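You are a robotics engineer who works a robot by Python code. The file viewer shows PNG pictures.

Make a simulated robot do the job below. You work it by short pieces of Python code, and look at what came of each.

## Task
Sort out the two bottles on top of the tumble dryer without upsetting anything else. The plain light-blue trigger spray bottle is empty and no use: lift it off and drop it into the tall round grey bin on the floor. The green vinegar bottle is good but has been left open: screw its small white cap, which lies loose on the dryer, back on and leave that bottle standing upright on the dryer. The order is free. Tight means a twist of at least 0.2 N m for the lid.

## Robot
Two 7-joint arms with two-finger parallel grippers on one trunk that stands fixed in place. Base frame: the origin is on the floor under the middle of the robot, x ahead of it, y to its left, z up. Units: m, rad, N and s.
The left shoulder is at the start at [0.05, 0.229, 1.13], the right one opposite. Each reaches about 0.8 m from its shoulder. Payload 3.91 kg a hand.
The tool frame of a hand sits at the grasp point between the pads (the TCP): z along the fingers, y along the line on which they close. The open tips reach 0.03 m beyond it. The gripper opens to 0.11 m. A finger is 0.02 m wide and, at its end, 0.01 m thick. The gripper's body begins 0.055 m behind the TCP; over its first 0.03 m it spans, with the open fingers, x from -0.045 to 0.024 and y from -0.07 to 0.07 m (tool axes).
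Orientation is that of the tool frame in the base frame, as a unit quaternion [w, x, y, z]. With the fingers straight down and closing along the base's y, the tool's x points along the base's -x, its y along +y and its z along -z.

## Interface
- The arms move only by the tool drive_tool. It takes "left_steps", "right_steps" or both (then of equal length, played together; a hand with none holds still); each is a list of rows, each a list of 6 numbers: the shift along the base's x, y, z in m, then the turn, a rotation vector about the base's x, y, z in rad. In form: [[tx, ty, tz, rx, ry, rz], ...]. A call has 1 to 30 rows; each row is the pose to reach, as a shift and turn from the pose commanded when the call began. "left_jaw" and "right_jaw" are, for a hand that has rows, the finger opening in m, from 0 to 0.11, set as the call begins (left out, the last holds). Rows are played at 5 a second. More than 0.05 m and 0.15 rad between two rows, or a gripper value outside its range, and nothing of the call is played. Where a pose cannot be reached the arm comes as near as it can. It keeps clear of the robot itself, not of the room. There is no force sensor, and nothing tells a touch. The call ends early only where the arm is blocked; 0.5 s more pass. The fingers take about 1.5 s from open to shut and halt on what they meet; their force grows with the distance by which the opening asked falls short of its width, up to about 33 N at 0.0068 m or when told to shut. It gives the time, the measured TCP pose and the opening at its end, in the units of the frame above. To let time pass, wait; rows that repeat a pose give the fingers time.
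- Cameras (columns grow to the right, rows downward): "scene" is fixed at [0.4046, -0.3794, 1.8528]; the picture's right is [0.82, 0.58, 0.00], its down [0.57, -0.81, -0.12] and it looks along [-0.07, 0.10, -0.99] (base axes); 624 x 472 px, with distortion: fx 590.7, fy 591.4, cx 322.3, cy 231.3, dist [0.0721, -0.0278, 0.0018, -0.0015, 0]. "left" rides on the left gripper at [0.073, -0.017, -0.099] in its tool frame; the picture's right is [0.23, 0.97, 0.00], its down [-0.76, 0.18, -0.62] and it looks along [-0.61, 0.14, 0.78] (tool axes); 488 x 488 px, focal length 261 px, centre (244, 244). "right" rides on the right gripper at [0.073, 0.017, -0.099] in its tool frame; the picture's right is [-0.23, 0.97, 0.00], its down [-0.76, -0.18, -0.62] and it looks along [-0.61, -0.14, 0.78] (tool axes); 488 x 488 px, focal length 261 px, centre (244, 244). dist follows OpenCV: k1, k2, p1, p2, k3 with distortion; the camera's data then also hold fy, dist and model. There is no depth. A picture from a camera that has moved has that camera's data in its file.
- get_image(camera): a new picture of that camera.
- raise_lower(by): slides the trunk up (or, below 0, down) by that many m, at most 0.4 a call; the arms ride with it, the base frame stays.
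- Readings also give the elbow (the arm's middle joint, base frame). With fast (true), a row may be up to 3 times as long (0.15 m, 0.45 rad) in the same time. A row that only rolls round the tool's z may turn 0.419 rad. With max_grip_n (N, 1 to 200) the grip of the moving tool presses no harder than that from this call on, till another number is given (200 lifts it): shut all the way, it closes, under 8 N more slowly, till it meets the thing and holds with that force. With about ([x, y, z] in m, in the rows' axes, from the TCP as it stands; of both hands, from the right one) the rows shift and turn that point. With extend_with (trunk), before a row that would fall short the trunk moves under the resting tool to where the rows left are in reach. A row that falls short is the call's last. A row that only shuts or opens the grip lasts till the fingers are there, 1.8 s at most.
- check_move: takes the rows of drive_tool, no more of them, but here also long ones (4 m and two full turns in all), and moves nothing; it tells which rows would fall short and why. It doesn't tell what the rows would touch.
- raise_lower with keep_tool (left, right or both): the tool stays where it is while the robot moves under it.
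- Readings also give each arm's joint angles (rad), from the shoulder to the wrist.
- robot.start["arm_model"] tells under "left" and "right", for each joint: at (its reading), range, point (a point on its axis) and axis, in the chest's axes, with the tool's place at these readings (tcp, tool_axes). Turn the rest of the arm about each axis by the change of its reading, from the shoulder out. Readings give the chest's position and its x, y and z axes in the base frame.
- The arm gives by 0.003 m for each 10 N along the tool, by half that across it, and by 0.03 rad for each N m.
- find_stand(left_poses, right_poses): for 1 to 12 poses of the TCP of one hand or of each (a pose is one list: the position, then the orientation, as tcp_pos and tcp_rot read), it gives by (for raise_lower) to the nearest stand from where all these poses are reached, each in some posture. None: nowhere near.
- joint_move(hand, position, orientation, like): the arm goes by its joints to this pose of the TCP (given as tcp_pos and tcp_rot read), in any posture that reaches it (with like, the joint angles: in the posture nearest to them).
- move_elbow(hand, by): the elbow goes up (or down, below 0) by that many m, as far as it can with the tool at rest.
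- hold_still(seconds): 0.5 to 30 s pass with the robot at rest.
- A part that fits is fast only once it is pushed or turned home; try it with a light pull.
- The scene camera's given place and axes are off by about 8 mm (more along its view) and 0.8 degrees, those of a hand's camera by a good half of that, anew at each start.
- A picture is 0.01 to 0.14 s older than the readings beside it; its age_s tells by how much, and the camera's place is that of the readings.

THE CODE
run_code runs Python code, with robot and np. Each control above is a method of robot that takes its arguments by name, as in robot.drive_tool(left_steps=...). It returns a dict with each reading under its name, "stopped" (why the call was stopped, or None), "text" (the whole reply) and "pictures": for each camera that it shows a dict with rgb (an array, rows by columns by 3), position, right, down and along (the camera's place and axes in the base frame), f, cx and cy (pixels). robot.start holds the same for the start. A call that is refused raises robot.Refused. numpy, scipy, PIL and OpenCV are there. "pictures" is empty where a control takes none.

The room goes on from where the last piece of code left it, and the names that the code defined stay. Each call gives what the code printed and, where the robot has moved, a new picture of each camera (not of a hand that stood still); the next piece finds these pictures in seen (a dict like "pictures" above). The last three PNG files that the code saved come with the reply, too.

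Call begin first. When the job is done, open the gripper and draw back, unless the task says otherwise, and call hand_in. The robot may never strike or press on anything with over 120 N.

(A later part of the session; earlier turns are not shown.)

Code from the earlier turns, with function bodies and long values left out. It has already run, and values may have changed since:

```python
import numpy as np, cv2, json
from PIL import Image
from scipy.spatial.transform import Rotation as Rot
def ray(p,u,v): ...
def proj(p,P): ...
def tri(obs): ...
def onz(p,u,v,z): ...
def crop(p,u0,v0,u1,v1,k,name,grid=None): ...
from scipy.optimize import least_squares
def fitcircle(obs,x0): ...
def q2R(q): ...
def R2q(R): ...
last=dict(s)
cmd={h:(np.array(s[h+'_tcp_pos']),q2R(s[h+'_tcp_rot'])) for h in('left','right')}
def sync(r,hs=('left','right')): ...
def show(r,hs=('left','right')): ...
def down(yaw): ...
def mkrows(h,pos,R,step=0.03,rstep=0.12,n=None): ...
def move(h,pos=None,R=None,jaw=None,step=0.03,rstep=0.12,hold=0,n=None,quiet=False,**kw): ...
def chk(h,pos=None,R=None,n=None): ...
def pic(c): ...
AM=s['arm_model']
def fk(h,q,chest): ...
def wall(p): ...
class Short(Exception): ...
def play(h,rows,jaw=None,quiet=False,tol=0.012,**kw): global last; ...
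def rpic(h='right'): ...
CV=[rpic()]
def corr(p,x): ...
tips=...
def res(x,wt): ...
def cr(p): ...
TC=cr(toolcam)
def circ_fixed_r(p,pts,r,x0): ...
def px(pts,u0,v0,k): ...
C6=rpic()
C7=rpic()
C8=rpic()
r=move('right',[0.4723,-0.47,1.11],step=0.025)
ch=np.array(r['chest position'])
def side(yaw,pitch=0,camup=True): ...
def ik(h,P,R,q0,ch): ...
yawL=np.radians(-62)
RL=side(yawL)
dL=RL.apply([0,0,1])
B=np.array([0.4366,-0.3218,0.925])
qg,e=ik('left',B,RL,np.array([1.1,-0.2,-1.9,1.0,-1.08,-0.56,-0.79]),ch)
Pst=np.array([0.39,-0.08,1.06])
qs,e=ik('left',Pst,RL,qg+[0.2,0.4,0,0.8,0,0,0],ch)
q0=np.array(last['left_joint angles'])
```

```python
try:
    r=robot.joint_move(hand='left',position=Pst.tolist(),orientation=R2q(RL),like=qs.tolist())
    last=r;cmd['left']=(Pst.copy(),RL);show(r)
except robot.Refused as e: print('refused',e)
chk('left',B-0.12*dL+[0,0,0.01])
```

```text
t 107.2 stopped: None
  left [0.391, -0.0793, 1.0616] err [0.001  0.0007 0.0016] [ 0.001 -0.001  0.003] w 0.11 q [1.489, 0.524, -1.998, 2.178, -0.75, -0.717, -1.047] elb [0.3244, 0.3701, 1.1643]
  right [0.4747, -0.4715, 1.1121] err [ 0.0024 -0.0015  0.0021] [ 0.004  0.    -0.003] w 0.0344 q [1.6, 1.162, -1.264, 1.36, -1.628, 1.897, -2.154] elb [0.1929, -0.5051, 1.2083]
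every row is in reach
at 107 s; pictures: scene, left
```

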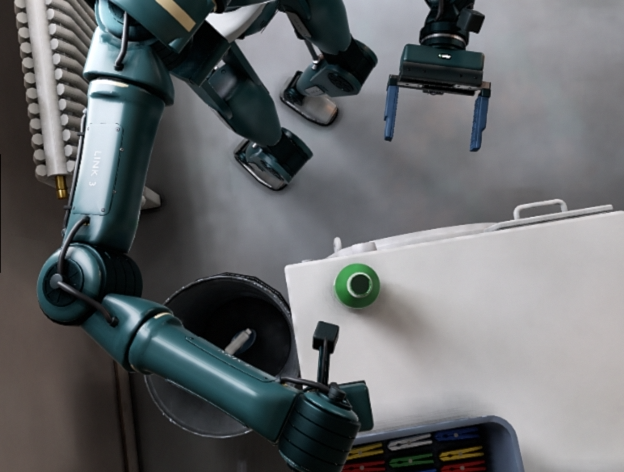

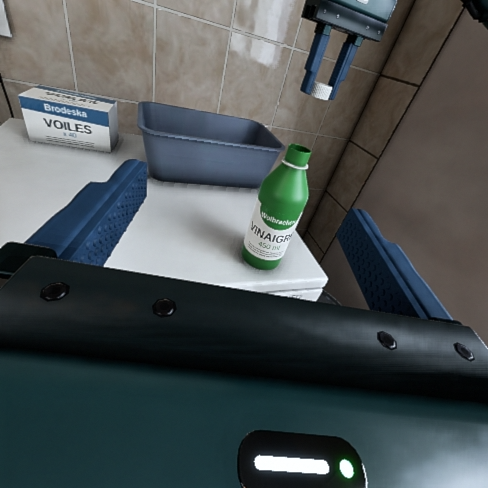

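```python
r=move('left',B-0.12*dL+[0,0,0.09],step=0.025)
yaw0=np.radians(15)
r=move('right',[0.4366,-0.3218,1.11],down(yaw0),step=0.025)
r=move('right',[0.4366,-0.3218,1.09],step=0.01,hold=1)
H1=rpic();LH1=rpic('left')
crop(H1,170,110,320,270,5,'a.png',20);crop(LH1,170,0,370,280,4,'b.png',20);
print(last['text'])
```

```text
t 108.9 stopped: None
  left [0.3785, -0.2158, 1.0157] err [-0.0018  0.      0.0007] [ 0.    -0.002  0.002] w 0.11 q [1.34, 0.054, -1.967, 1.803, -0.656, -0.826, -1.115] elb [0.353, 0.2284, 1.1219]
t 111.2 stopped: None
  right [0.4372, -0.3196, 1.1105] err [0.0006 0.0022 0.0005] [-0.     0.002 -0.007] w 0.0344 q [1.578, 1.086, -1.25, 1.798, -1.489, 1.888, -2.67] elb [0.2114, -0.4951, 1.2039]
t 112.2 stopped: None
  right [0.4368, -0.3212, 1.092] err [0.0002 0.0006 0.002 ] [ 0.002  0.002 -0.009] w 0.0344 q [1.539, 1.101, -1.26, 1.819, -1.511, 1.847, -2.67] elb [0.2069, -0.4992, 1.1981]
time: 112.2
left_tcp_pos: [0.3785, -0.2155, 1.0158]
left_tcp_rot: [0.362, 0.607, -0.364, 0.607]
left_grip_width: 0.11
left_joint angles: [1.34, 0.056, -1.967, 1.803, -0.658, -0.824, -1.115]
left_elbow: [0.3537, 0.2259, 1.1189]
right_tcp_pos: [0.4368, -0.3212, 1.092]
right_tcp_rot: [-0.001, -0.126, 0.992, 0.001]
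right_grip_width: 0.0344
right_joint angles: [1.539, 1.101, -1.26, 1.819, -1.511, 1.847, -2.67]
right_elbow: [0.2069, -0.4992, 1.1981]
right joints allow a turn about the tool's z of: [5.585, -0.175]
trunk travel left (down, up): [-0.418, 0.085]
chest position: [-0.0001, 0.0002, 1.198]
chest axes: [[1.0, 0.0, 0.0], [0.0, 1.0, 0.0], [0.0, 0.0, 1.0]]
at 113 s; pictures: scene, right, left, a.png, b.png
```

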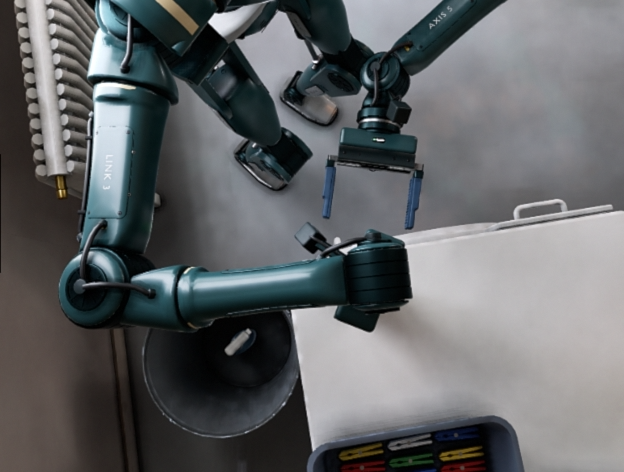

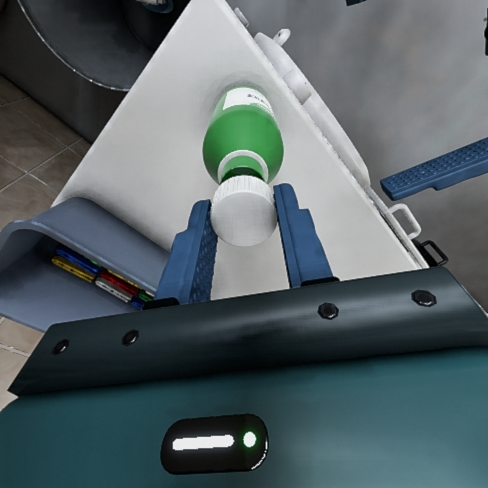

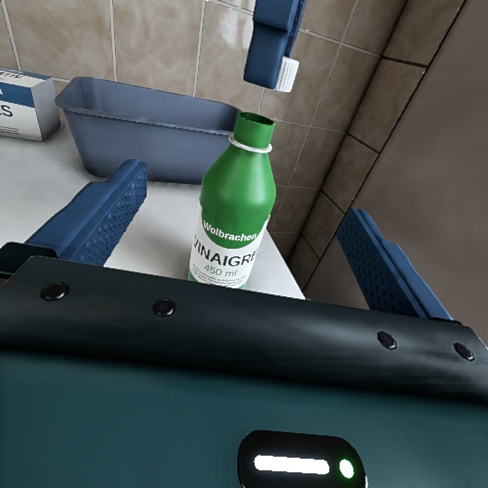

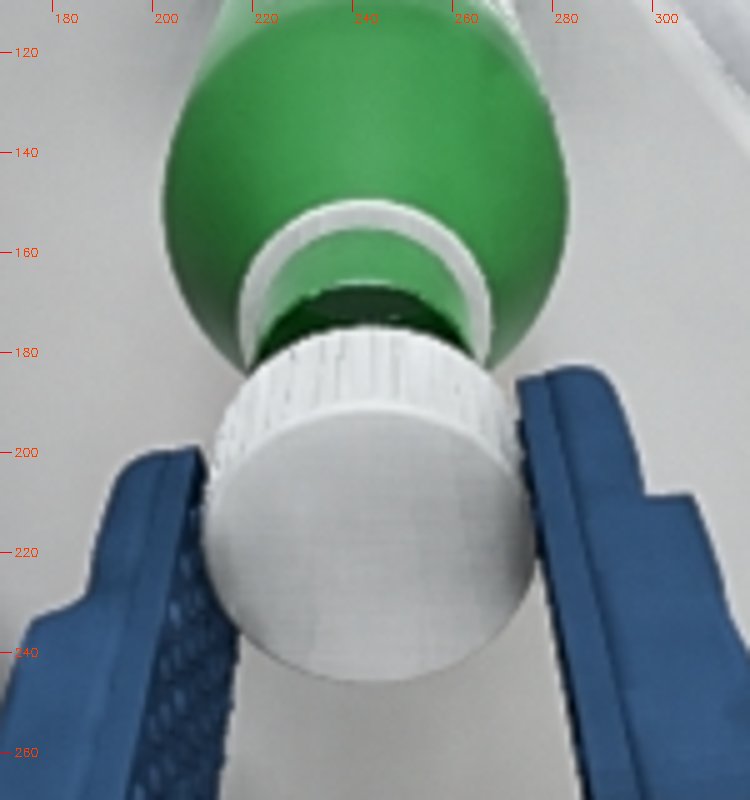

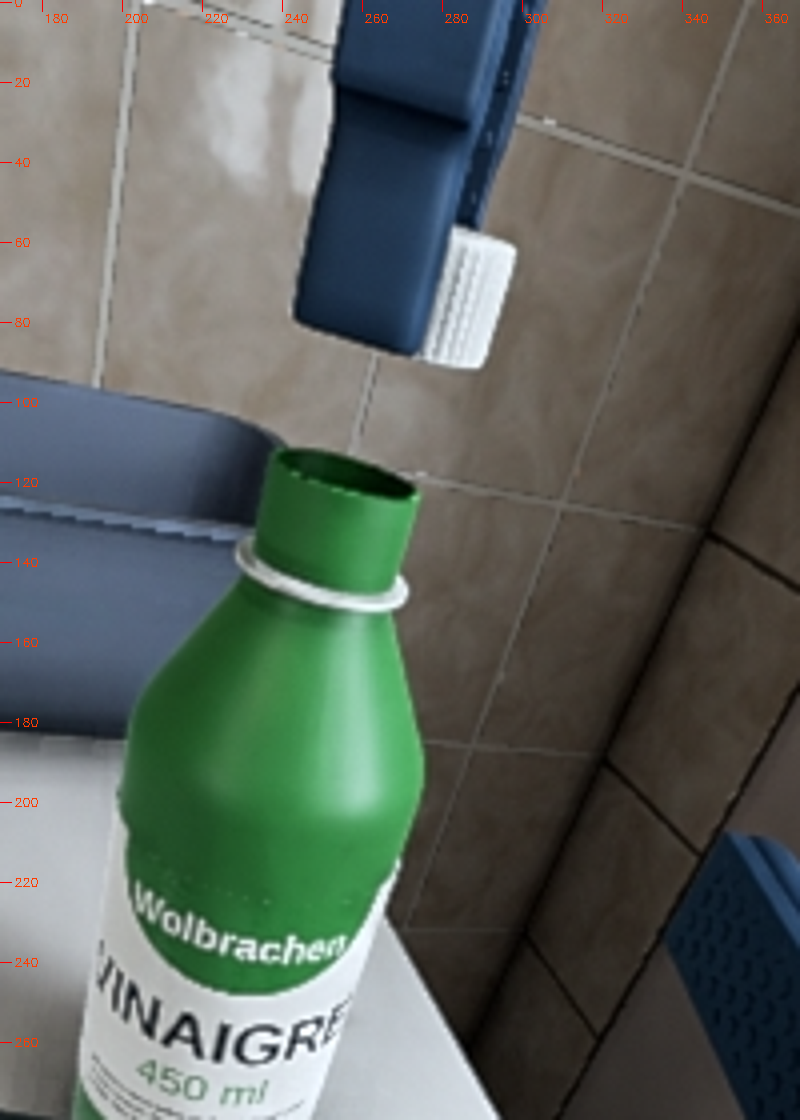

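```python
print('mouth in left',proj(LH1,[0.4366,-0.3218,1.036]), 'seen (255,117.5)')
B=np.array([0.4366,-0.3218,0.917])
r=move('left',B-0.12*dL,step=0.02)
r=move('left',B-0.065*dL,step=0.015,hold=1)
LH2=rpic('left');crop(LH2,100,0,400,300,3,'b.png',20);
```

```text
mouth in left [[249.18624831 125.17005832]] seen (255,117.5)
t 114.5 stopped: None
  left [0.3809, -0.2139, 0.9173] err [0.0006 0.0019 0.0003] [ 0.001 -0.001 -0.001] w 0.11 q [1.117, 0.023, -2.049, 1.559, -0.986, -0.792, -0.927] elb [0.3253, 0.2171, 1.0553]
t 115.7 stopped: None
  left [0.4063, -0.2644, 0.9167] err [ 0.0002  0.     -0.0003] [ 0.    -0.002  0.002] w 0.11 q [1.103, -0.131, -2.016, 1.316, -0.998, -0.705, -0.841] elb [0.3188, 0.1726, 1.0547]
at 116 s; pictures: scene, left, b.png
```

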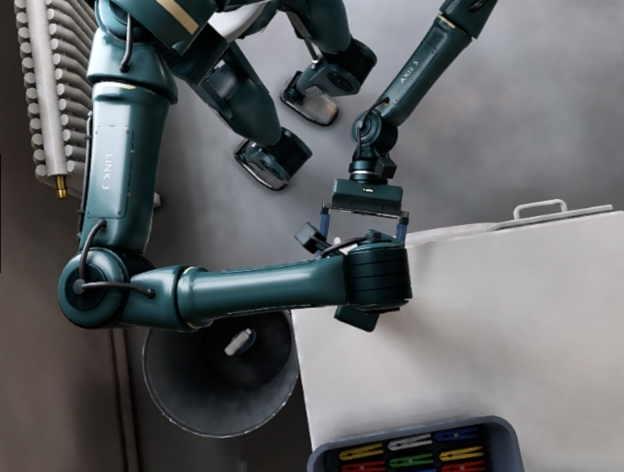

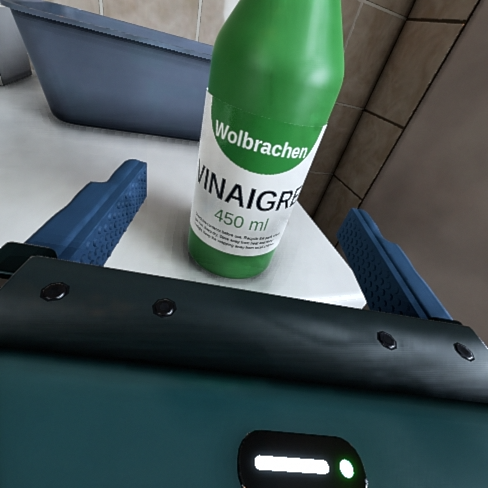

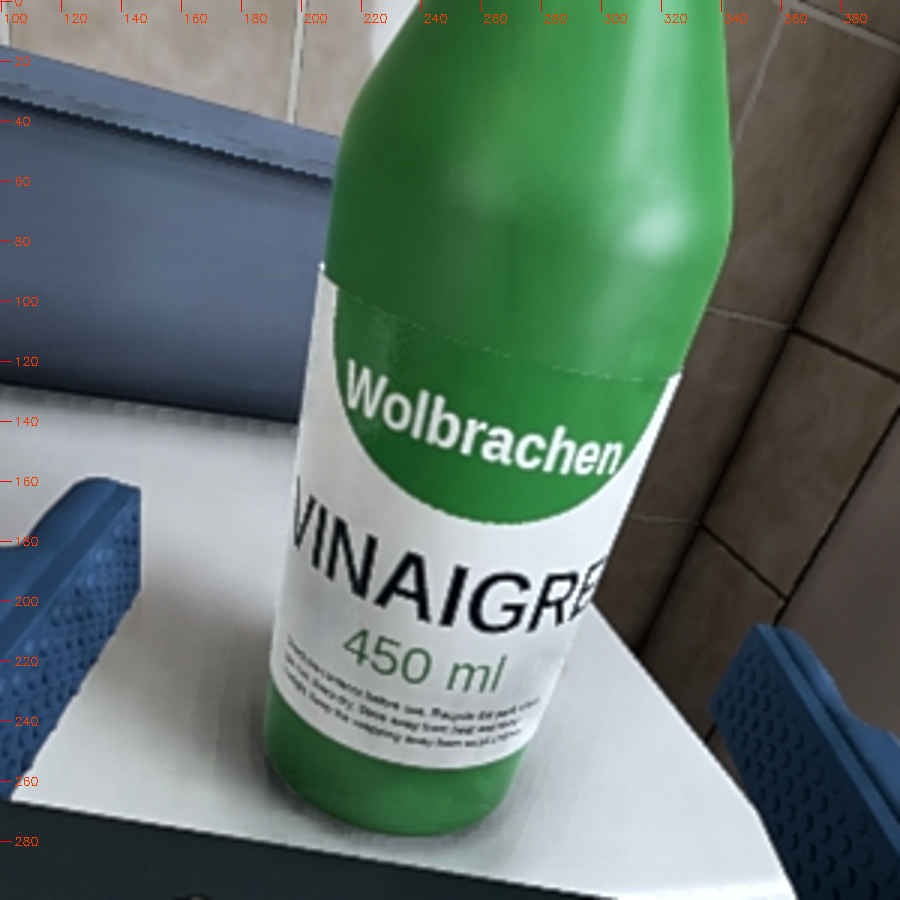

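```python
MnL=np.mean([v['tR'].inv().apply(np.array([v['right'],v['down'],v['along']])) for v in (LH1,LH2)],0)
print([v['tR'].inv().apply(v['position']-v['tp']) for v in (LH1,LH2)])
toolcamL=dict(position=np.array([0.0735,-0.0172,-0.0988]),right=np.array([0.2294,0.9733,0]),down=np.array([-0.762,0.1792,-0.6223]),along=np.array([-0.6057,0.1431,0.7828]),f=261.3,cx=244,cy=244)
print(MnL.round(4))
# mirror of right-camera tip model
tipsL=[((0.01,-0.055,0.03),(146,162.3)),((-0.01,-0.055,0.03),(146,195)),((0.01,0.055,0.03),(352,208)),((-0.01,0.055,0.03),(336,234))]
print([(proj(toolcamL,X)[0]-uv).round(1) for X,uv in tipsL])
print([(proj(TC,X)[0]-uv).round(1) for X,uv in tips[6:]])
silL=px([(326,250),(300,420),(275,640),(268,720)],100,0,3);silR=px([(715,290),(660,430),(600,590),(522,760)],100,0,3)
def sildist(p,pts,c):
    out=[]
    for u,v in pts:
        o,d=ray(p,u,v);n=np.array([-d[1],d[0]])/np.hypot(d[0],d[1]);out.append((np.array(c[:2])-o[:2])@n)
    return np.array(out)
print(sildist(LH2,silL,B).round(4),sildist(LH2,silR,B).round(4))
def resL(x):
    r=[]
    for X,uv in tipsL: r+=list(0.7*(proj(corr(toolcamL,x),X)[0]-uv))
    r+=list(proj(corr(LH1,x),[x[6],x[7],1.036])[0]-(255,117.5))
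    r+=list((np.abs(sildist(corr(LH2,x),np.r_[silL,silR],x[6:8]))-x[8])/0.0007)
    return np.r_[r,x[:3]/0.003,x[3:6]/0.006,(x[6:8]-B[:2])/0.003]
o=least_squares(resL,np.r_[np.zeros(6),B[:2],0.033]);print(o.x.round(4),o.fun.round(1))
XL=o.x[:6]
print('lateral offset',(np.r_[o.x[6:8],0.917]-LH2['tp'])@LH2['tR'].apply([0,1,0]))
```

```text
[array([ 0.07310846, -0.01773482, -0.09655273]), array([ 0.07391913, -0.01588881, -0.09825624])]
[[ 0.2278  0.9737 -0.0018]
 [-0.7611  0.177  -0.624 ]
 [-0.6072  0.1435  0.7814]]
[array([-2.2,  6.5]), array([-2.1,  7.3]), array([-10.7,   3.1]), array([-9.4,  4.2])]
[array([ 0.6, -1.1]), array([0.5, 1. ]), array([-0.2, -0.7]), array([1.3, 2.1])]
[-0.0301 -0.0309 -0.0305 -0.0297] [0.0382 0.0385 0.0394 0.0373]
[-0.0035  0.001   0.0058 -0.0055 -0.0017 -0.0011  0.4357 -0.3233  0.0339] [ 0.2 -0.7  0.2  1.2 -0.2 -1.3 -0.3  0.4  1.   0.9 -0.5  0.8  0.1 -1.
 -0.2  0.2  1.6 -1.  -1.2  0.3  1.9 -0.9 -0.3 -0.2 -0.3 -0.5]
lateral offset 0.0021291393083330543
at 116 s; pictures: none, as the robot has not moved
```

```python
yL=RL.apply([0,1,0])
r=move('left',B+0.001*yL,step=0.012,hold=1)
r=move('left',jaw=0.082,hold=2)
LH3=rpic('left');H2=rpic()
crop(LH3,100,60,400,320,3,'b.png',20);crop(H2,150,40,340,230,5,'a.png',20);
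```

```text
t 117.9 stopped: None
  left [0.4358, -0.3246, 0.917] err [ 0.0001 -0.0023  0.    ] [ 0.001 -0.001 -0.001] w 0.11 q [1.059, -0.349, -1.99, 0.932, -1.127, -0.572, -0.639] elb [0.2942, 0.1069, 1.0508]
t 119.1 stopped: None
  left [0.4358, -0.3247, 0.9171] err [ 0.0001 -0.0024  0.0001] [0. 0. 0.] w 0.082 q [1.059, -0.349, -1.988, 0.932, -1.127, -0.572, -0.641] elb [0.2942, 0.1069, 1.0508]
at 120 s; pictures: scene, left, b.png, a.png
```

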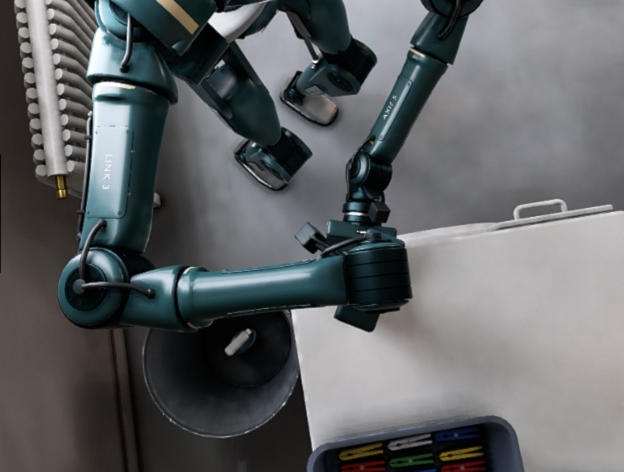

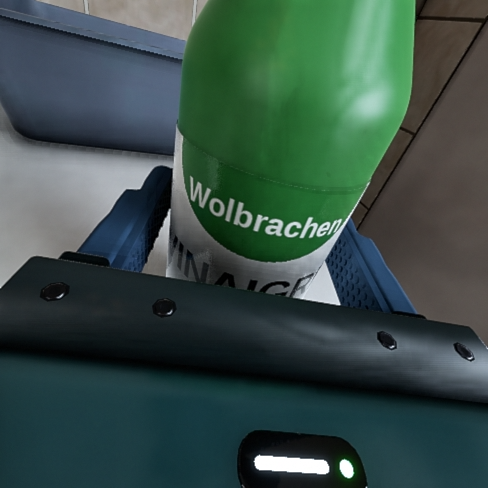

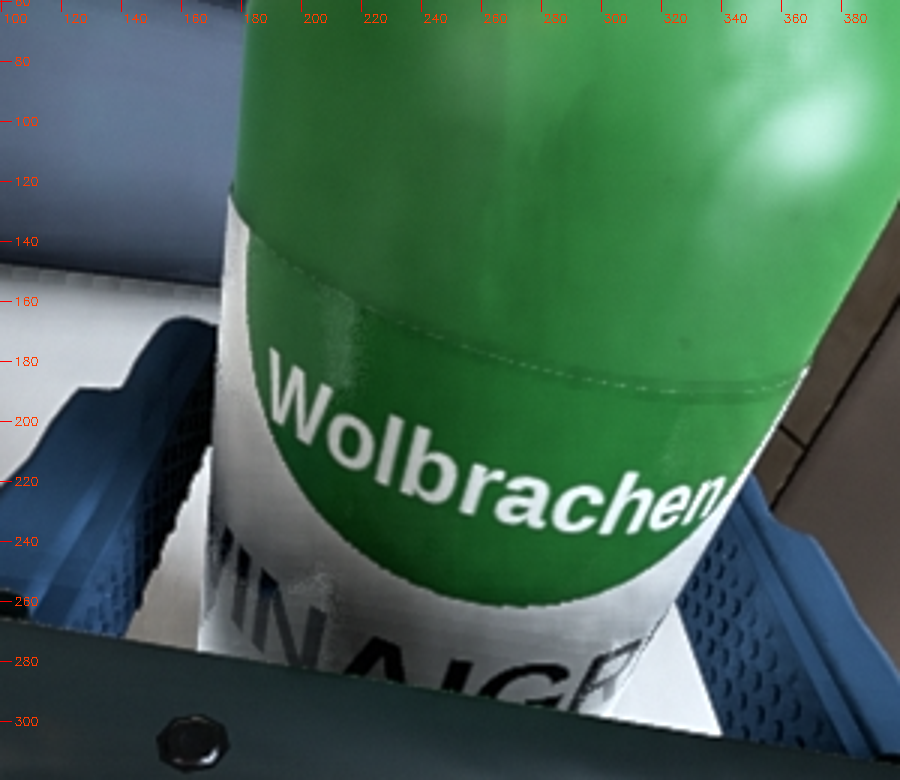

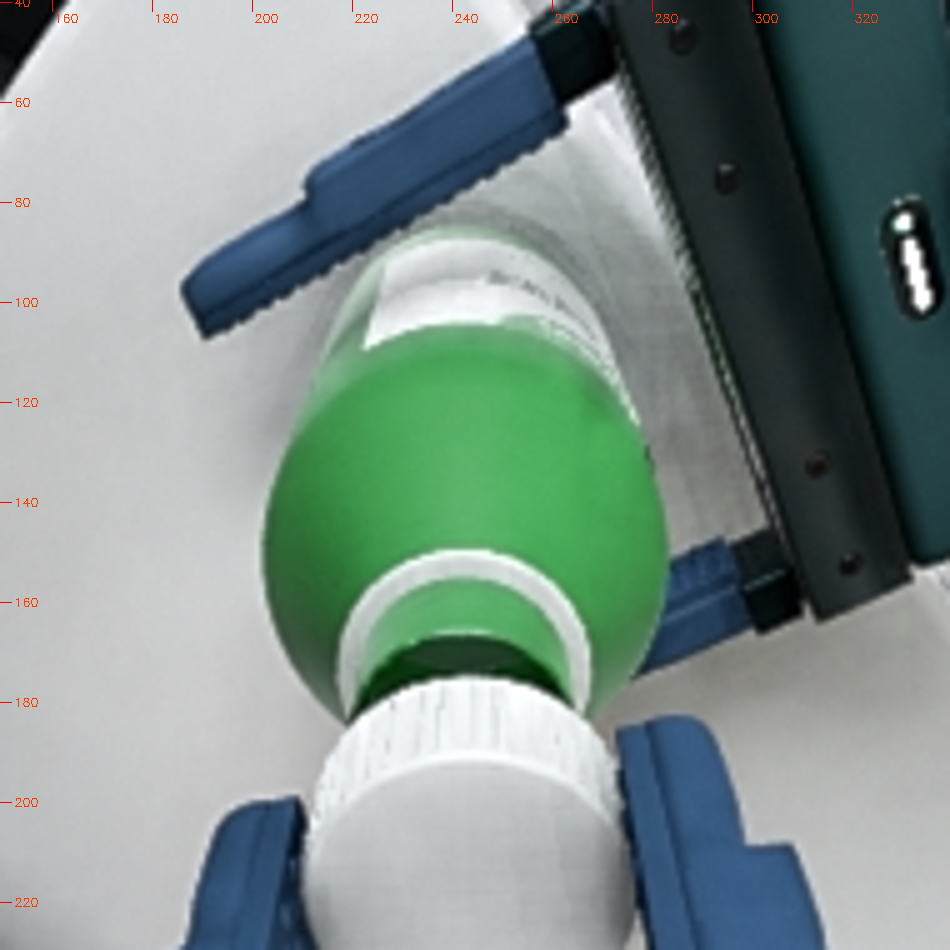

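```python
h2=cr(H2)
for uv,z in [((190.5,107),0.907),((262.5,64),0.907),((187.5,103),0.927),((294,147),0.907)]:
    Q=onz(h2,*uv,z);print(uv,Q,'lat',((Q-B)@yL).round(4),'along',((Q-B)@dL).round(4))
# bottle position in left tool frame from silhouettes
sl=px([(237,150),(222,300),(200,630)],100,60,3);sr=px([(880,235),(790,400),(620,700)],100,60,3)
l3=corr(LH3,XL)
o=least_squares(lambda c:np.abs(sildist(l3,np.r_[sl,sr],c))-0.034,B[:2]);print(o.x,LH3['tR'].inv().apply(np.r_[o.x,0.917]-LH3['tp']).round(4))
ring=px([(339,670),(465,548),(591,670),(372,585),(560,587)],150,40,5)
print(circ_fixed_r(h2,ring,0.0182,[0.436,-0.322,1.017]))
```

```text
(190.5, 107) [ 0.4158 -0.3736  0.907 ] lat 0.0427 along 0.036
(262.5, 64) [ 0.3791 -0.3055  0.907 ] lat 0.0431 along -0.0414
(187.5, 103) [ 0.4086 -0.3724  0.927 ] lat 0.0485 along 0.0315
(294, 147) [ 0.4518 -0.2664  0.907 ] lat -0.0394 along -0.0418
[ 0.43616794 -0.3261806 ] [0.     0.0004 0.0015]
(array([ 0.4378, -0.3218,  1.0124]), array([-0.02, -0.12, -0.04,  0.07,  0.1 ]))
at 120 s; pictures: none, as the robot has not moved
```

```python
r=move('left',cmd['left'][0]-0.001*yL-0.001*dL,hold=1,jaw=0.074)
r=move('left',jaw=0.0,hold=3,max_grip_n=22)
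for i in range(3):
    r=robot.hold_still(seconds=0.6);print(r['time'],r['left_grip_width'],r['right_grip_width'])
H3=rpic();LH4=rpic('left')
Image.fromarray(np.hstack([crop(v,190,70,300,260,6,'a.png',20) for v in (H2,H3)])).save('a.png')
```

```text
t 120.6 stopped: None
  left [0.4365, -0.3227, 0.9159] err [ 0.0004 -0.0018 -0.0011] [0.002 0.    0.002] w 0.0741 q [1.061, -0.342, -1.988, 0.941, -1.126, -0.572, -0.642] elb [0.2991, 0.1084, 1.0525]
t 122.0 stopped: None
  left [0.437, -0.3225, 0.916] err [ 0.0009 -0.0016 -0.001 ] [-0.001 -0.001  0.001] w 0.0672 q [1.061, -0.342, -1.988, 0.939, -1.127, -0.572, -0.641] elb [0.2991, 0.1084, 1.0525]
122.6 0.0672 0.0344
123.2 0.0672 0.0344
123.8 0.0672 0.0344
at 125 s; pictures: scene, left, a.png
```

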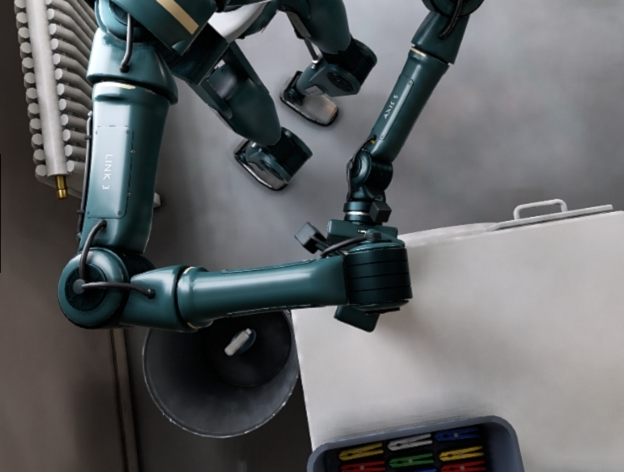

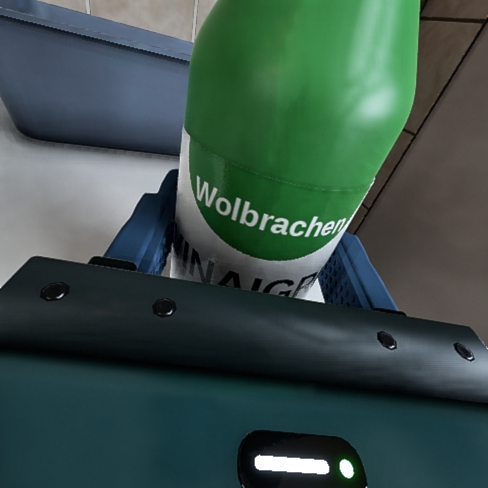

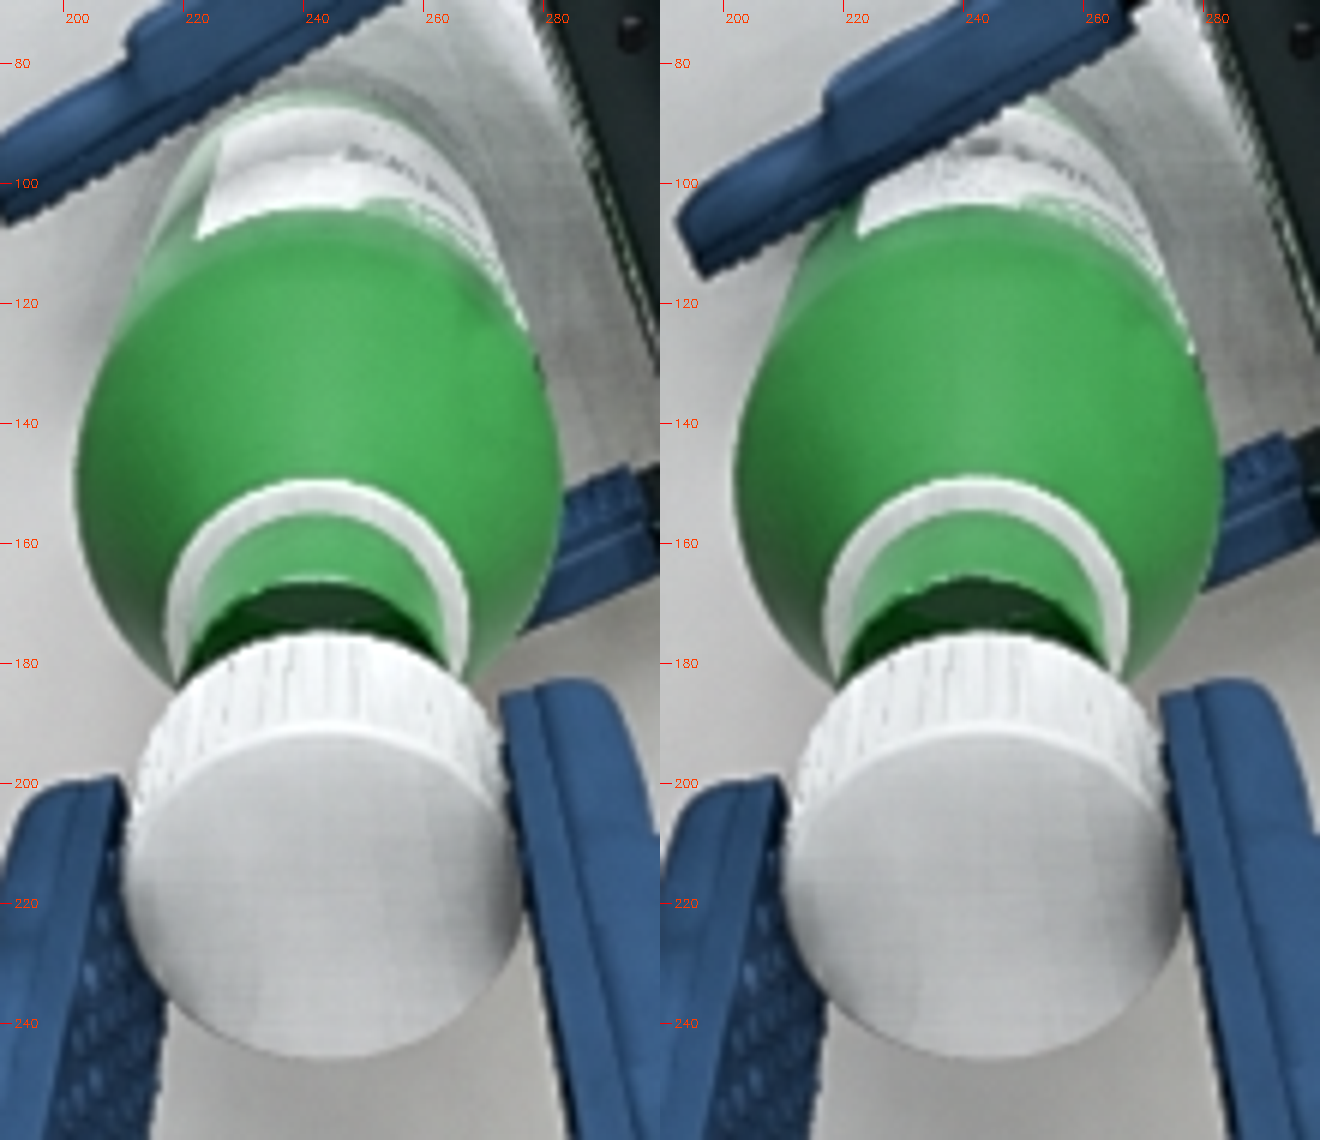

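```python
from scipy.ndimage import map_coordinates,gaussian_filter
def edges(p,cam,c,r,angs,chan,sign,w=2.5):
    im=p['rgb'].astype(float); g=chan(im); g=gaussian_filter(g,0.5)
    out=[]
    for a in angs:
        e=np.array([np.cos(a),np.sin(a),0]);uv=proj(cam,c+r*e)[0]
        t=proj(cam,c+r*np.array([np.cos(a+.01),np.sin(a+.01),0]))[0]-uv;n=np.array([t[1],-t[0]]);n/=np.linalg.norm(n)
        if n@(proj(cam,c+1.05*r*e)[0]-uv)<0:n=-n
        ss=np.arange(-w,w+.01,0.1);v=map_coordinates(g,[uv[1]+ss*n[1],uv[0]+ss*n[0]],order=3)
        d=np.gradient(v)*sign; 
        if sign==0:d=np.abs(np.gradient(v))
        out.append(uv+ss[np.argmax(d)]*n)
    return np.array(out)
green=lambda im:(im[...,1]-0.5*(im[...,0]+im[...,2]))
blue=lambda im:im[...,2]
# ring outer edge in calibration views (camera-facing half)
def facing(p): d=p['position']-np.array([0.4366,-0.3218,0]);return np.arctan2(d[1],d[0])
obs=[]
for v in CV:
    c=cr(v);obs.append((c,edges(v,c,np.array([0.4366,-0.3218,1.0155]),0.018,facing(v)+np.linspace(-1.4,1.4,21),green,+1)))
ringfit,rs=fitcircle(obs,[0.4366,-0.3218,1.0155,0.018]);print('ring',ringfit,rs.std())
def ringtool(p,zring=None):
    # ring centre in tool frame, radius fixed; depth free and depth fixed
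    c0=p['tR'].inv().apply(np.array([0.4366,-0.3218,ringfit[2]])-p['tp'])
    pts=edges(p,TC,c0,ringfit[3],np.linspace(-1.35,1.35,31),green,+1,3.5)
    a=circ_fixed_r(TC,pts,ringfit[3],c0)
    def res(x): return [np.hypot(*(onz(TC,u,v,c0[2])[:2]-x))-ringfit[3] for u,v in pts]
    def res(x):
        out=[]
        for u,v in pts:
            o,d=ray(TC,u,v);Q=o+d*(c0[2]-o[2])/d[2];out.append((np.hypot(*(Q[:2]-x))-ringfit[3])*1000)
        return out
    b=least_squares(res,c0[:2])
    return np.r_[b.x,c0[2]].round(4),a[0],a[1].std().round(2)
for v in CV+[H1,H3]: print(ringtool(v),v['tR'].inv().apply(np.r_[ringfit[:3]]-v['tp']).round(4))
captop=px([(783-660,880),(1183-660,880),(988-660,1058),(983-660,718),(850-660,1010),(1120-660,1010),(850-660,765),(1115-660,765)],190,70,6)
for rr in (0.0173,0.0175,0.0178): print('cap',rr,circ_fixed_r(TC,captop,rr,[0,0,0.016]))
```

```text
ring [ 0.4366 -0.3218  1.0183  0.018 ] 0.4108574629665177
(array([-0.0015,  0.001 ,  0.0921]), array([-0.0007,  0.0012,  0.0892]), np.float64(0.09)) [-0.002   0.0008  0.0921]
(array([ 0.0002, -0.0002,  0.0933]), array([-0.0002, -0.0004,  0.0949]), np.float64(0.11)) [0.0017 0.0006 0.0933]
(array([-0.0002, -0.0007,  0.0932]), array([ 0.0003, -0.0005,  0.0916]), np.float64(0.13)) [ 0.001  -0.0004  0.0932]
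(array([0.    , 0.0004, 0.0938]), array([-0.0005,  0.0002,  0.0956]), np.float64(0.12)) [0.0004 0.0004 0.0938]
(array([ 0.0004, -0.0013,  0.0736]), array([ 0.0004, -0.0013,  0.0736]), np.float64(0.07)) [-0.0001 -0.0006  0.0736]
(array([ 0.0007, -0.0014,  0.0737]), array([ 0.0004, -0.0015,  0.0749]), np.float64(0.1)) [-0.0001 -0.0006  0.0737]
cap 0.0173 (array([ 0.0016, -0.0002,  0.0148]), array([ 0.1 ,  0.02,  0.24,  0.23, -0.24, -0.07, -0.1 , -0.18]))
cap 0.0175 (array([ 0.0007, -0.0004,  0.0161]), array([ 0.1 ,  0.02,  0.24,  0.23, -0.24, -0.07, -0.11, -0.18]))
cap 0.0178 (array([-0.0006, -0.0007,  0.0181]), array([ 0.11,  0.02,  0.24,  0.23, -0.25, -0.07, -0.11, -0.19]))
at 125 s; pictures: none, as the robot has not moved
```

```python
Rr_=cmd['right'][1]
r=move('right',cmd['right'][0]+Rr_.apply([0,-0.001,0])+[0,0,-0.019],step=0.005,hold=1)
H4=rpic();print(ringtool(H4),H4['tp'])
crop(H4,185,110,305,260,7,'a.png',20);
```

```text
t 125.9 stopped: None
  right [0.4378, -0.3227, 1.0717] err [0.0009 0.0001 0.0007] [ 0.001  0.004 -0.009] w 0.0344 q [1.496, 1.117, -1.276, 1.831, -1.541, 1.799, -2.683] elb [0.203, -0.4981, 1.1935]
(array([0.0009, 0.0013, 0.0538]), array([0.0006, 0.0012, 0.0546]), np.float64(0.08)) [ 0.4379 -0.3227  1.0721]
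at 126 s; pictures: scene, right, left, a.png
```

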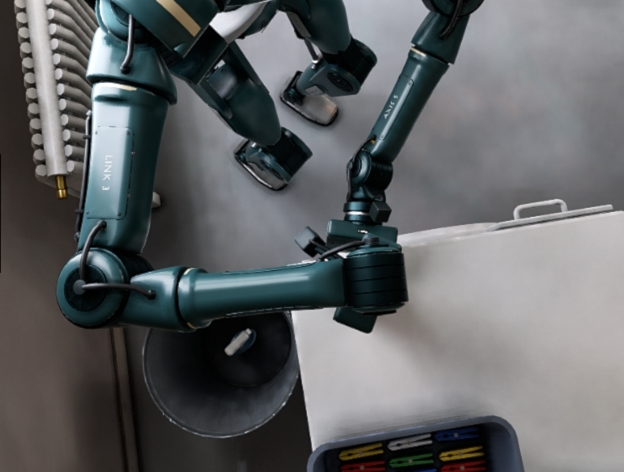

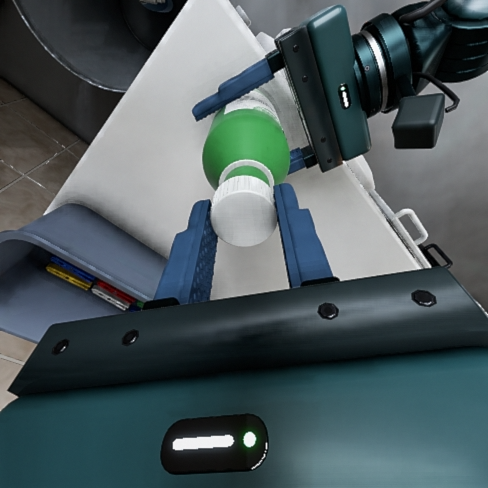

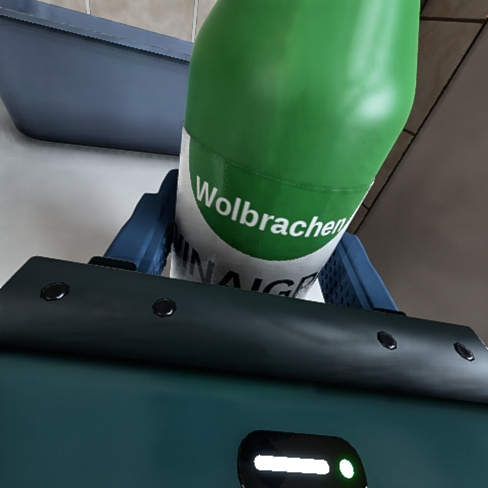

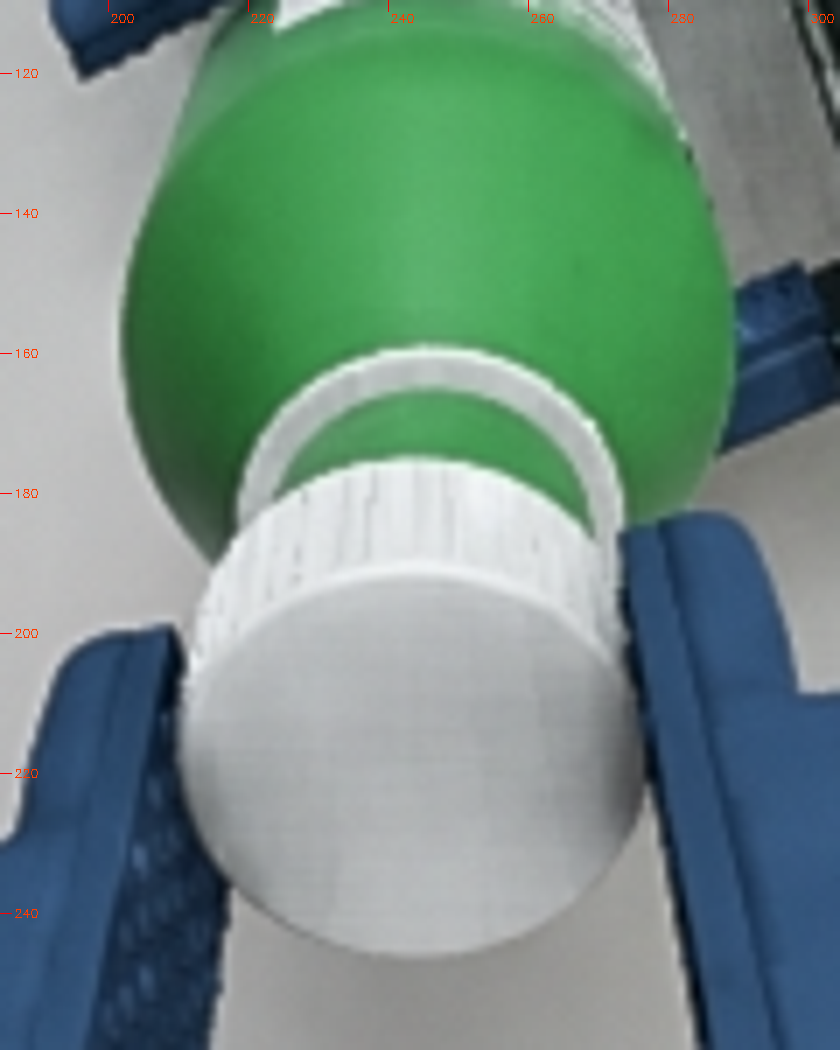

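```python
r=move('right',cmd['right'][0]+Rr_.apply([0,0.0014,0]),hold=1)
H5=rpic();a=ringtool(H5);print(a,H5['tp'])
e=a[0][:2]-[0.0007,-0.0004]
if np.linalg.norm(e)<0.001:
    r=move('right',cmd['right'][0]+Rr_.apply([e[0]*.5,e[1]*.5,0])+[0,0,-0.006],step=0.002,hold=1)
    H6=rpic();print(ringtool(H6),H6['tp'])
else: H6=H5
crop(H6,185,110,305,260,7,'a.png',20);
```

```text
t 126.9 stopped: None
  right [0.4362, -0.322, 1.073] err [-0.0003 -0.0006  0.002 ] [ 0.002  0.002 -0.009] w 0.0344 q [1.497, 1.117, -1.276, 1.838, -1.539, 1.799, -2.676] elb [0.203, -0.4981, 1.1935]
(array([ 0.0001, -0.0006,  0.0545]), array([-0.0002, -0.0007,  0.0551]), np.float64(0.1)) [ 0.4363 -0.322   1.0728]
t 128.5 stopped: None
  right [0.4385, -0.3192, 1.0691] err [0.0017 0.0022 0.0041] [-0.     0.002 -0.009] w 0.0344 q [1.489, 1.112, -1.279, 1.834, -1.548, 1.791, -2.674] elb [0.2051, -0.4978, 1.1936]
(array([ 0.0015, -0.0013,  0.0508]), array([ 0.0017, -0.0012,  0.0503]), np.float64(0.09)) [ 0.4386 -0.3192  1.0691]
at 129 s; pictures: scene, right, a.png
```

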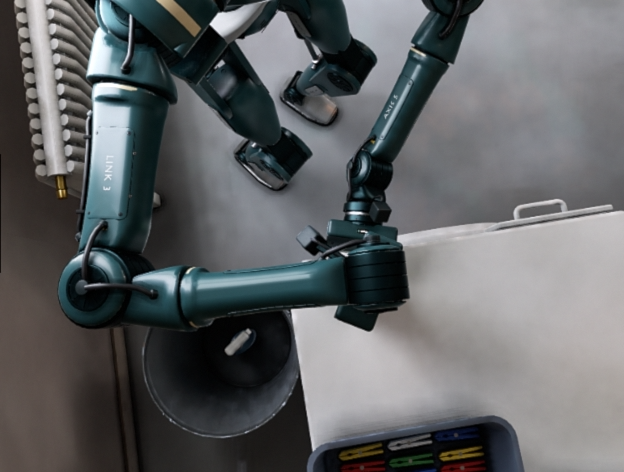

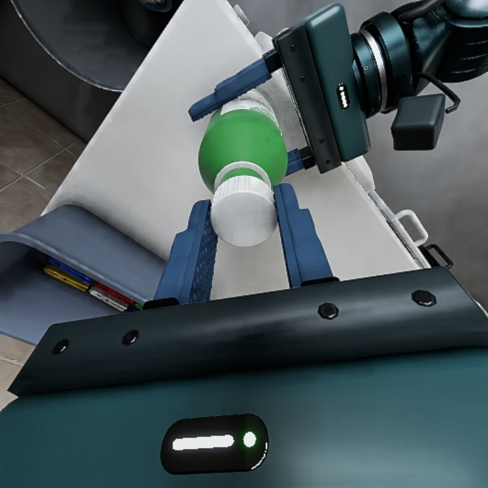

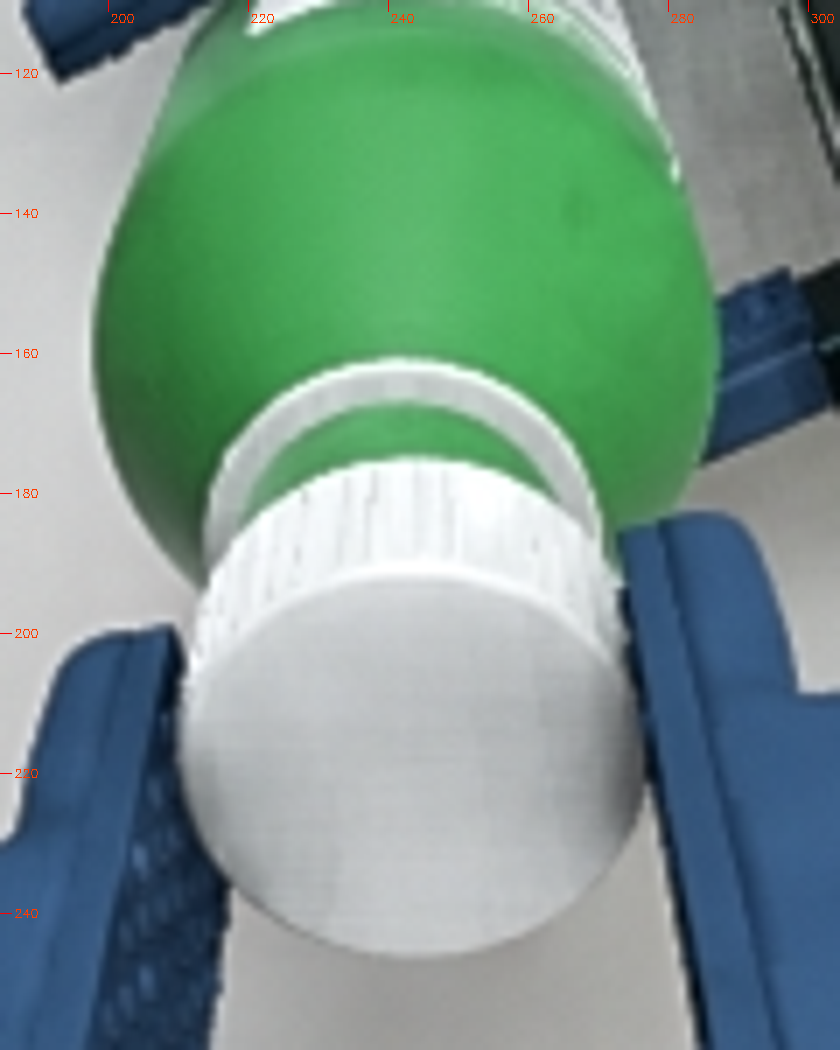

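```python
capxy=np.array([0.0007,-0.0004])
def meas():
    p=rpic();a=ringtool(p);e=a[1][:2]*0.5+a[0][:2]*0.5-capxy
    print('ring',a[0],a[1],'e',e.round(4),'tcp',p['tp'],'cmd',cmd['right'][0].round(4),'w',p['w']);return p,e,a
r=move('right',cmd['right'][0]+[0,0,0.0045],hold=1,quiet=True)
for i in range(4):
    p,e,a=meas()
    if np.linalg.norm(e)<0.0005:break
    r=move('right',cmd['right'][0]+cmd['right'][1].apply([e[0]*.7,e[1]*.7,0]),hold=1,quiet=True)
```

```text
ring [ 0.0018 -0.001   0.0524] [ 0.0014 -0.0012  0.0538] e [ 0.0009 -0.0007] tcp [ 0.4383 -0.3205  1.0707] cmd [ 0.4368 -0.3214  1.0695] w 0.0344
ring [ 0.0003 -0.0005  0.0535] [ 0.0008 -0.0003  0.0523] e [-0.0001  0.    ] tcp [ 0.4362 -0.3216  1.0718] cmd [ 0.4363 -0.3221  1.0695] w 0.0344
at 132 s; pictures: scene, left
```

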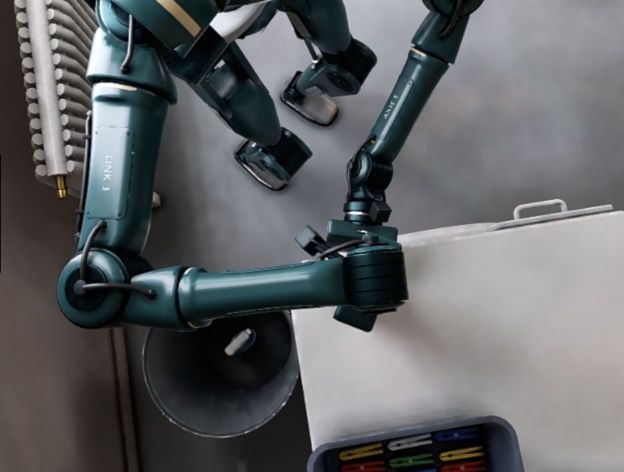

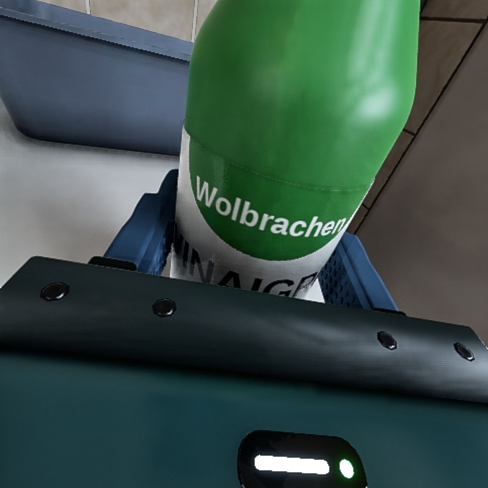

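```python
for dz in (-0.003,-0.003):
    r=move('right',cmd['right'][0]+[0,0,dz],hold=1,quiet=True)
    p,e,a=meas()
H7=p
crop(H7,185,110,305,260,7,'a.png',20);
```

```text
ring [ 0.     -0.      0.0499] [-0.   -0.    0.05] e [-0.0007  0.0004] tcp [ 0.4362 -0.3218  1.0682] cmd [ 0.4363 -0.3221  1.0665] w 0.0344
ring [-0.     -0.0002  0.0506] [ 0.     -0.0002  0.0505] e [-0.0007  0.0002] tcp [ 0.4372 -0.3214  1.0689] cmd [ 0.4363 -0.3221  1.0635] w 0.0344
at 134 s; pictures: scene, left, a.png
```

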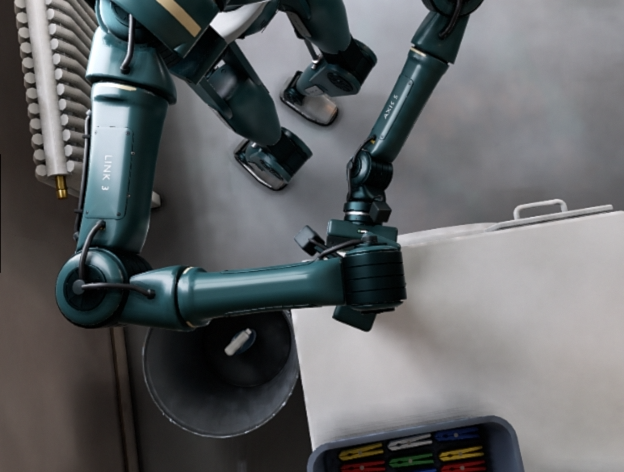

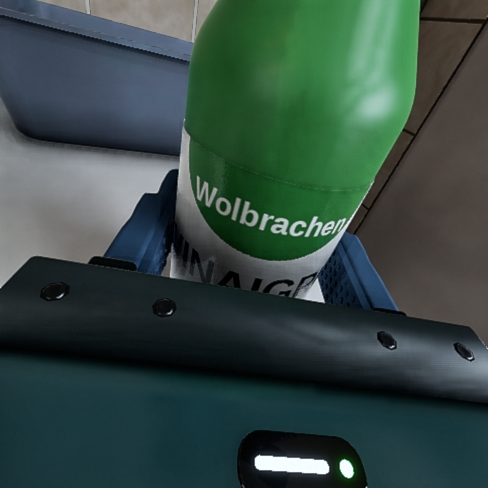

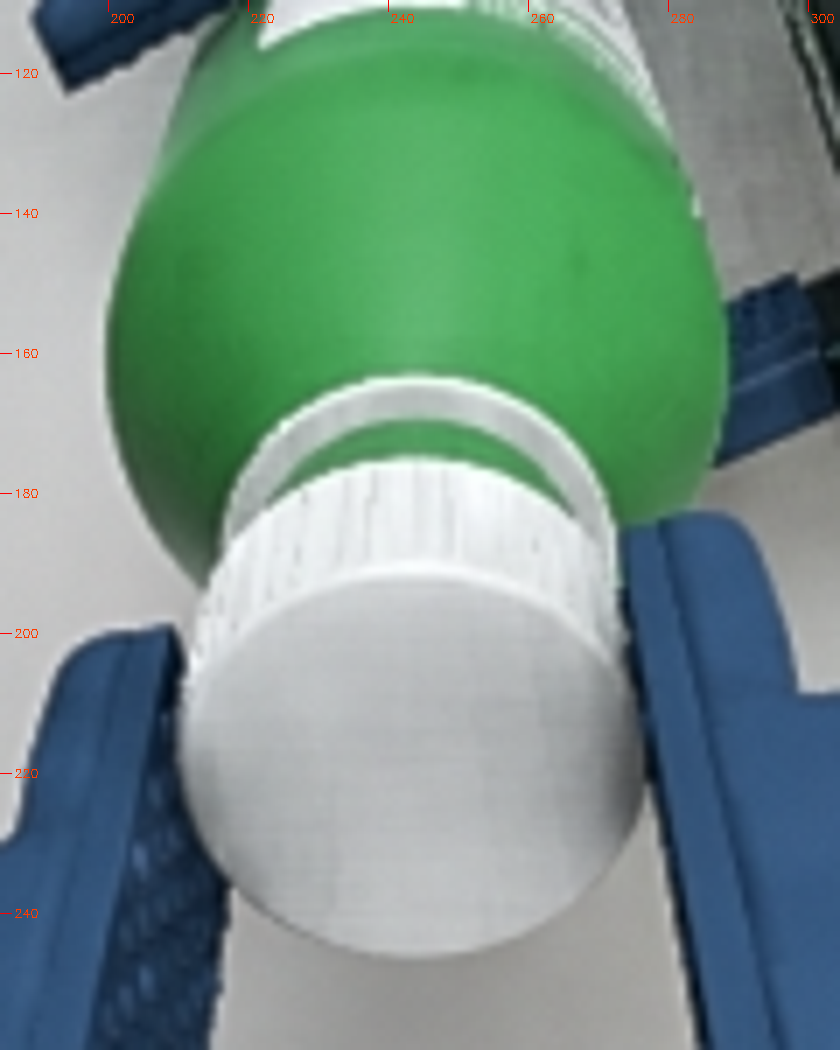

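```python
r=move('right',cmd['right'][0]+[0,0,0.002],hold=1,quiet=True)
gray=lambda im:im.mean(2)
# mouth outer edge, far half (against the background) in the calibration views
obs=[]
for v in CV:
    c=cr(v);obs.append((c,edges(v,c,np.array([0.4366,-0.3218,1.036]),0.0147,facing(v)+np.pi+np.linspace(-1.3,1.3,21),green,-1,2.0)))
mf,rs=fitcircle(obs,[0.4366,-0.3218,1.036,0.0147]);print('mouth',mf,rs.std())
# cap lower edge against green/dark
for v in (H1,H3,H7):
    pts=edges(v,TC,np.array([0.0007,-0.0004,0.033]),0.0175,np.linspace(-0.55,1.0,25) if v is not H7 else np.linspace(-0.3,0.75,20),blue,-1,2.5)
    for zz in (0.031,0.033,0.035):
        def res(x):
            out=[]
            for u,v_ in pts:
                o,d=ray(TC,u,v_);Q=o+d*(zz-o[2])/d[2];out.append((np.hypot(*(Q[:2]-x))-0.0175)*1000)
            return out
        o=least_squares(res,[0,0]);print(zz,o.x.round(4),o.fun.std().round(2))
# cap top far edge
for v in (H3,H7):
    pts=edges(v,TC,np.array([0.0007,-0.0004,0.016]),0.0175,np.r_[np.linspace(-1.9,-1.3,6),np.linspace(1.5,2.0,6),np.pi+np.linspace(-.7,1.0,15)],lambda im:im[...,0],0,1.5)
    for rr in (0.0173,0.0175): print(rr,circ_fixed_r(TC,pts,rr,[0,0,0.016]))
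crop(H7,200,155,290,255,10,'a.png',10);
```

```text
mouth [ 0.4363 -0.3217  1.0377  0.0148] 0.39700551467808015
0.031 [ 0.0017 -0.0001] 0.06
0.033 [ 0.0009 -0.0003] 0.07
0.035 [ 0.     -0.0005] 0.09
0.031 [ 0.0017 -0.0001] 0.07
0.033 [ 0.0009 -0.0003] 0.08
0.035 [ 0.     -0.0005] 0.09
0.031 [ 0.0016 -0.0001] 0.06
0.033 [ 0.0008 -0.0003] 0.07
0.035 [-0.0001 -0.0005] 0.07
0.0173 (array([ 0.0016, -0.0001,  0.0143]), array([-0.02, -0.07, -0.1 , -0.14, -0.12,  0.11, -0.16, -0.13, -0.14,
       -0.1 ,  0.68,  0.14, -0.36, -0.06,  0.  ,  0.14,  0.  ,  0.01,
        0.08, -0.06, -0.12, -0.04, -0.18, -0.23, -0.22,  0.53,  0.47]))
0.0175 (array([ 0.0008, -0.0003,  0.0156]), array([-0.02, -0.07, -0.11, -0.14, -0.12,  0.11, -0.16, -0.13, -0.14,
       -0.1 ,  0.69,  0.14, -0.37, -0.06,  0.  ,  0.14,  0.  ,  0.01,
        0.08, -0.06, -0.12, -0.04, -0.18, -0.24, -0.22,  0.54,  0.47]))
0.0173 (array([ 0.0014, -0.0001,  0.0145]), array([ 0.07, -0.02, -0.05, -0.08, -0.05,  0.14, -0.2 , -0.12, -0.14,
       -0.11,  0.67,  0.18, -0.34, -0.1 , -0.1 ,  0.03,  0.04,  0.04,
        0.05,  0.13,  0.22,  0.01, -0.05, -0.17, -0.22, -0.39,  0.49]))
0.0175 (array([ 0.0006, -0.0003,  0.0159]), array([ 0.08, -0.02, -0.05, -0.08, -0.05,  0.14, -0.2 , -0.12, -0.14,
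       -0.11,  0.68,  0.18, -0.34, -0.1 , -0.11,  0.03,  0.04,  0.04,
        0.05,  0.13,  0.22,  0.01, -0.05, -0.17, -0.22, -0.4 ,  0.49]))
at 134 s; pictures: scene, left, a.png
```

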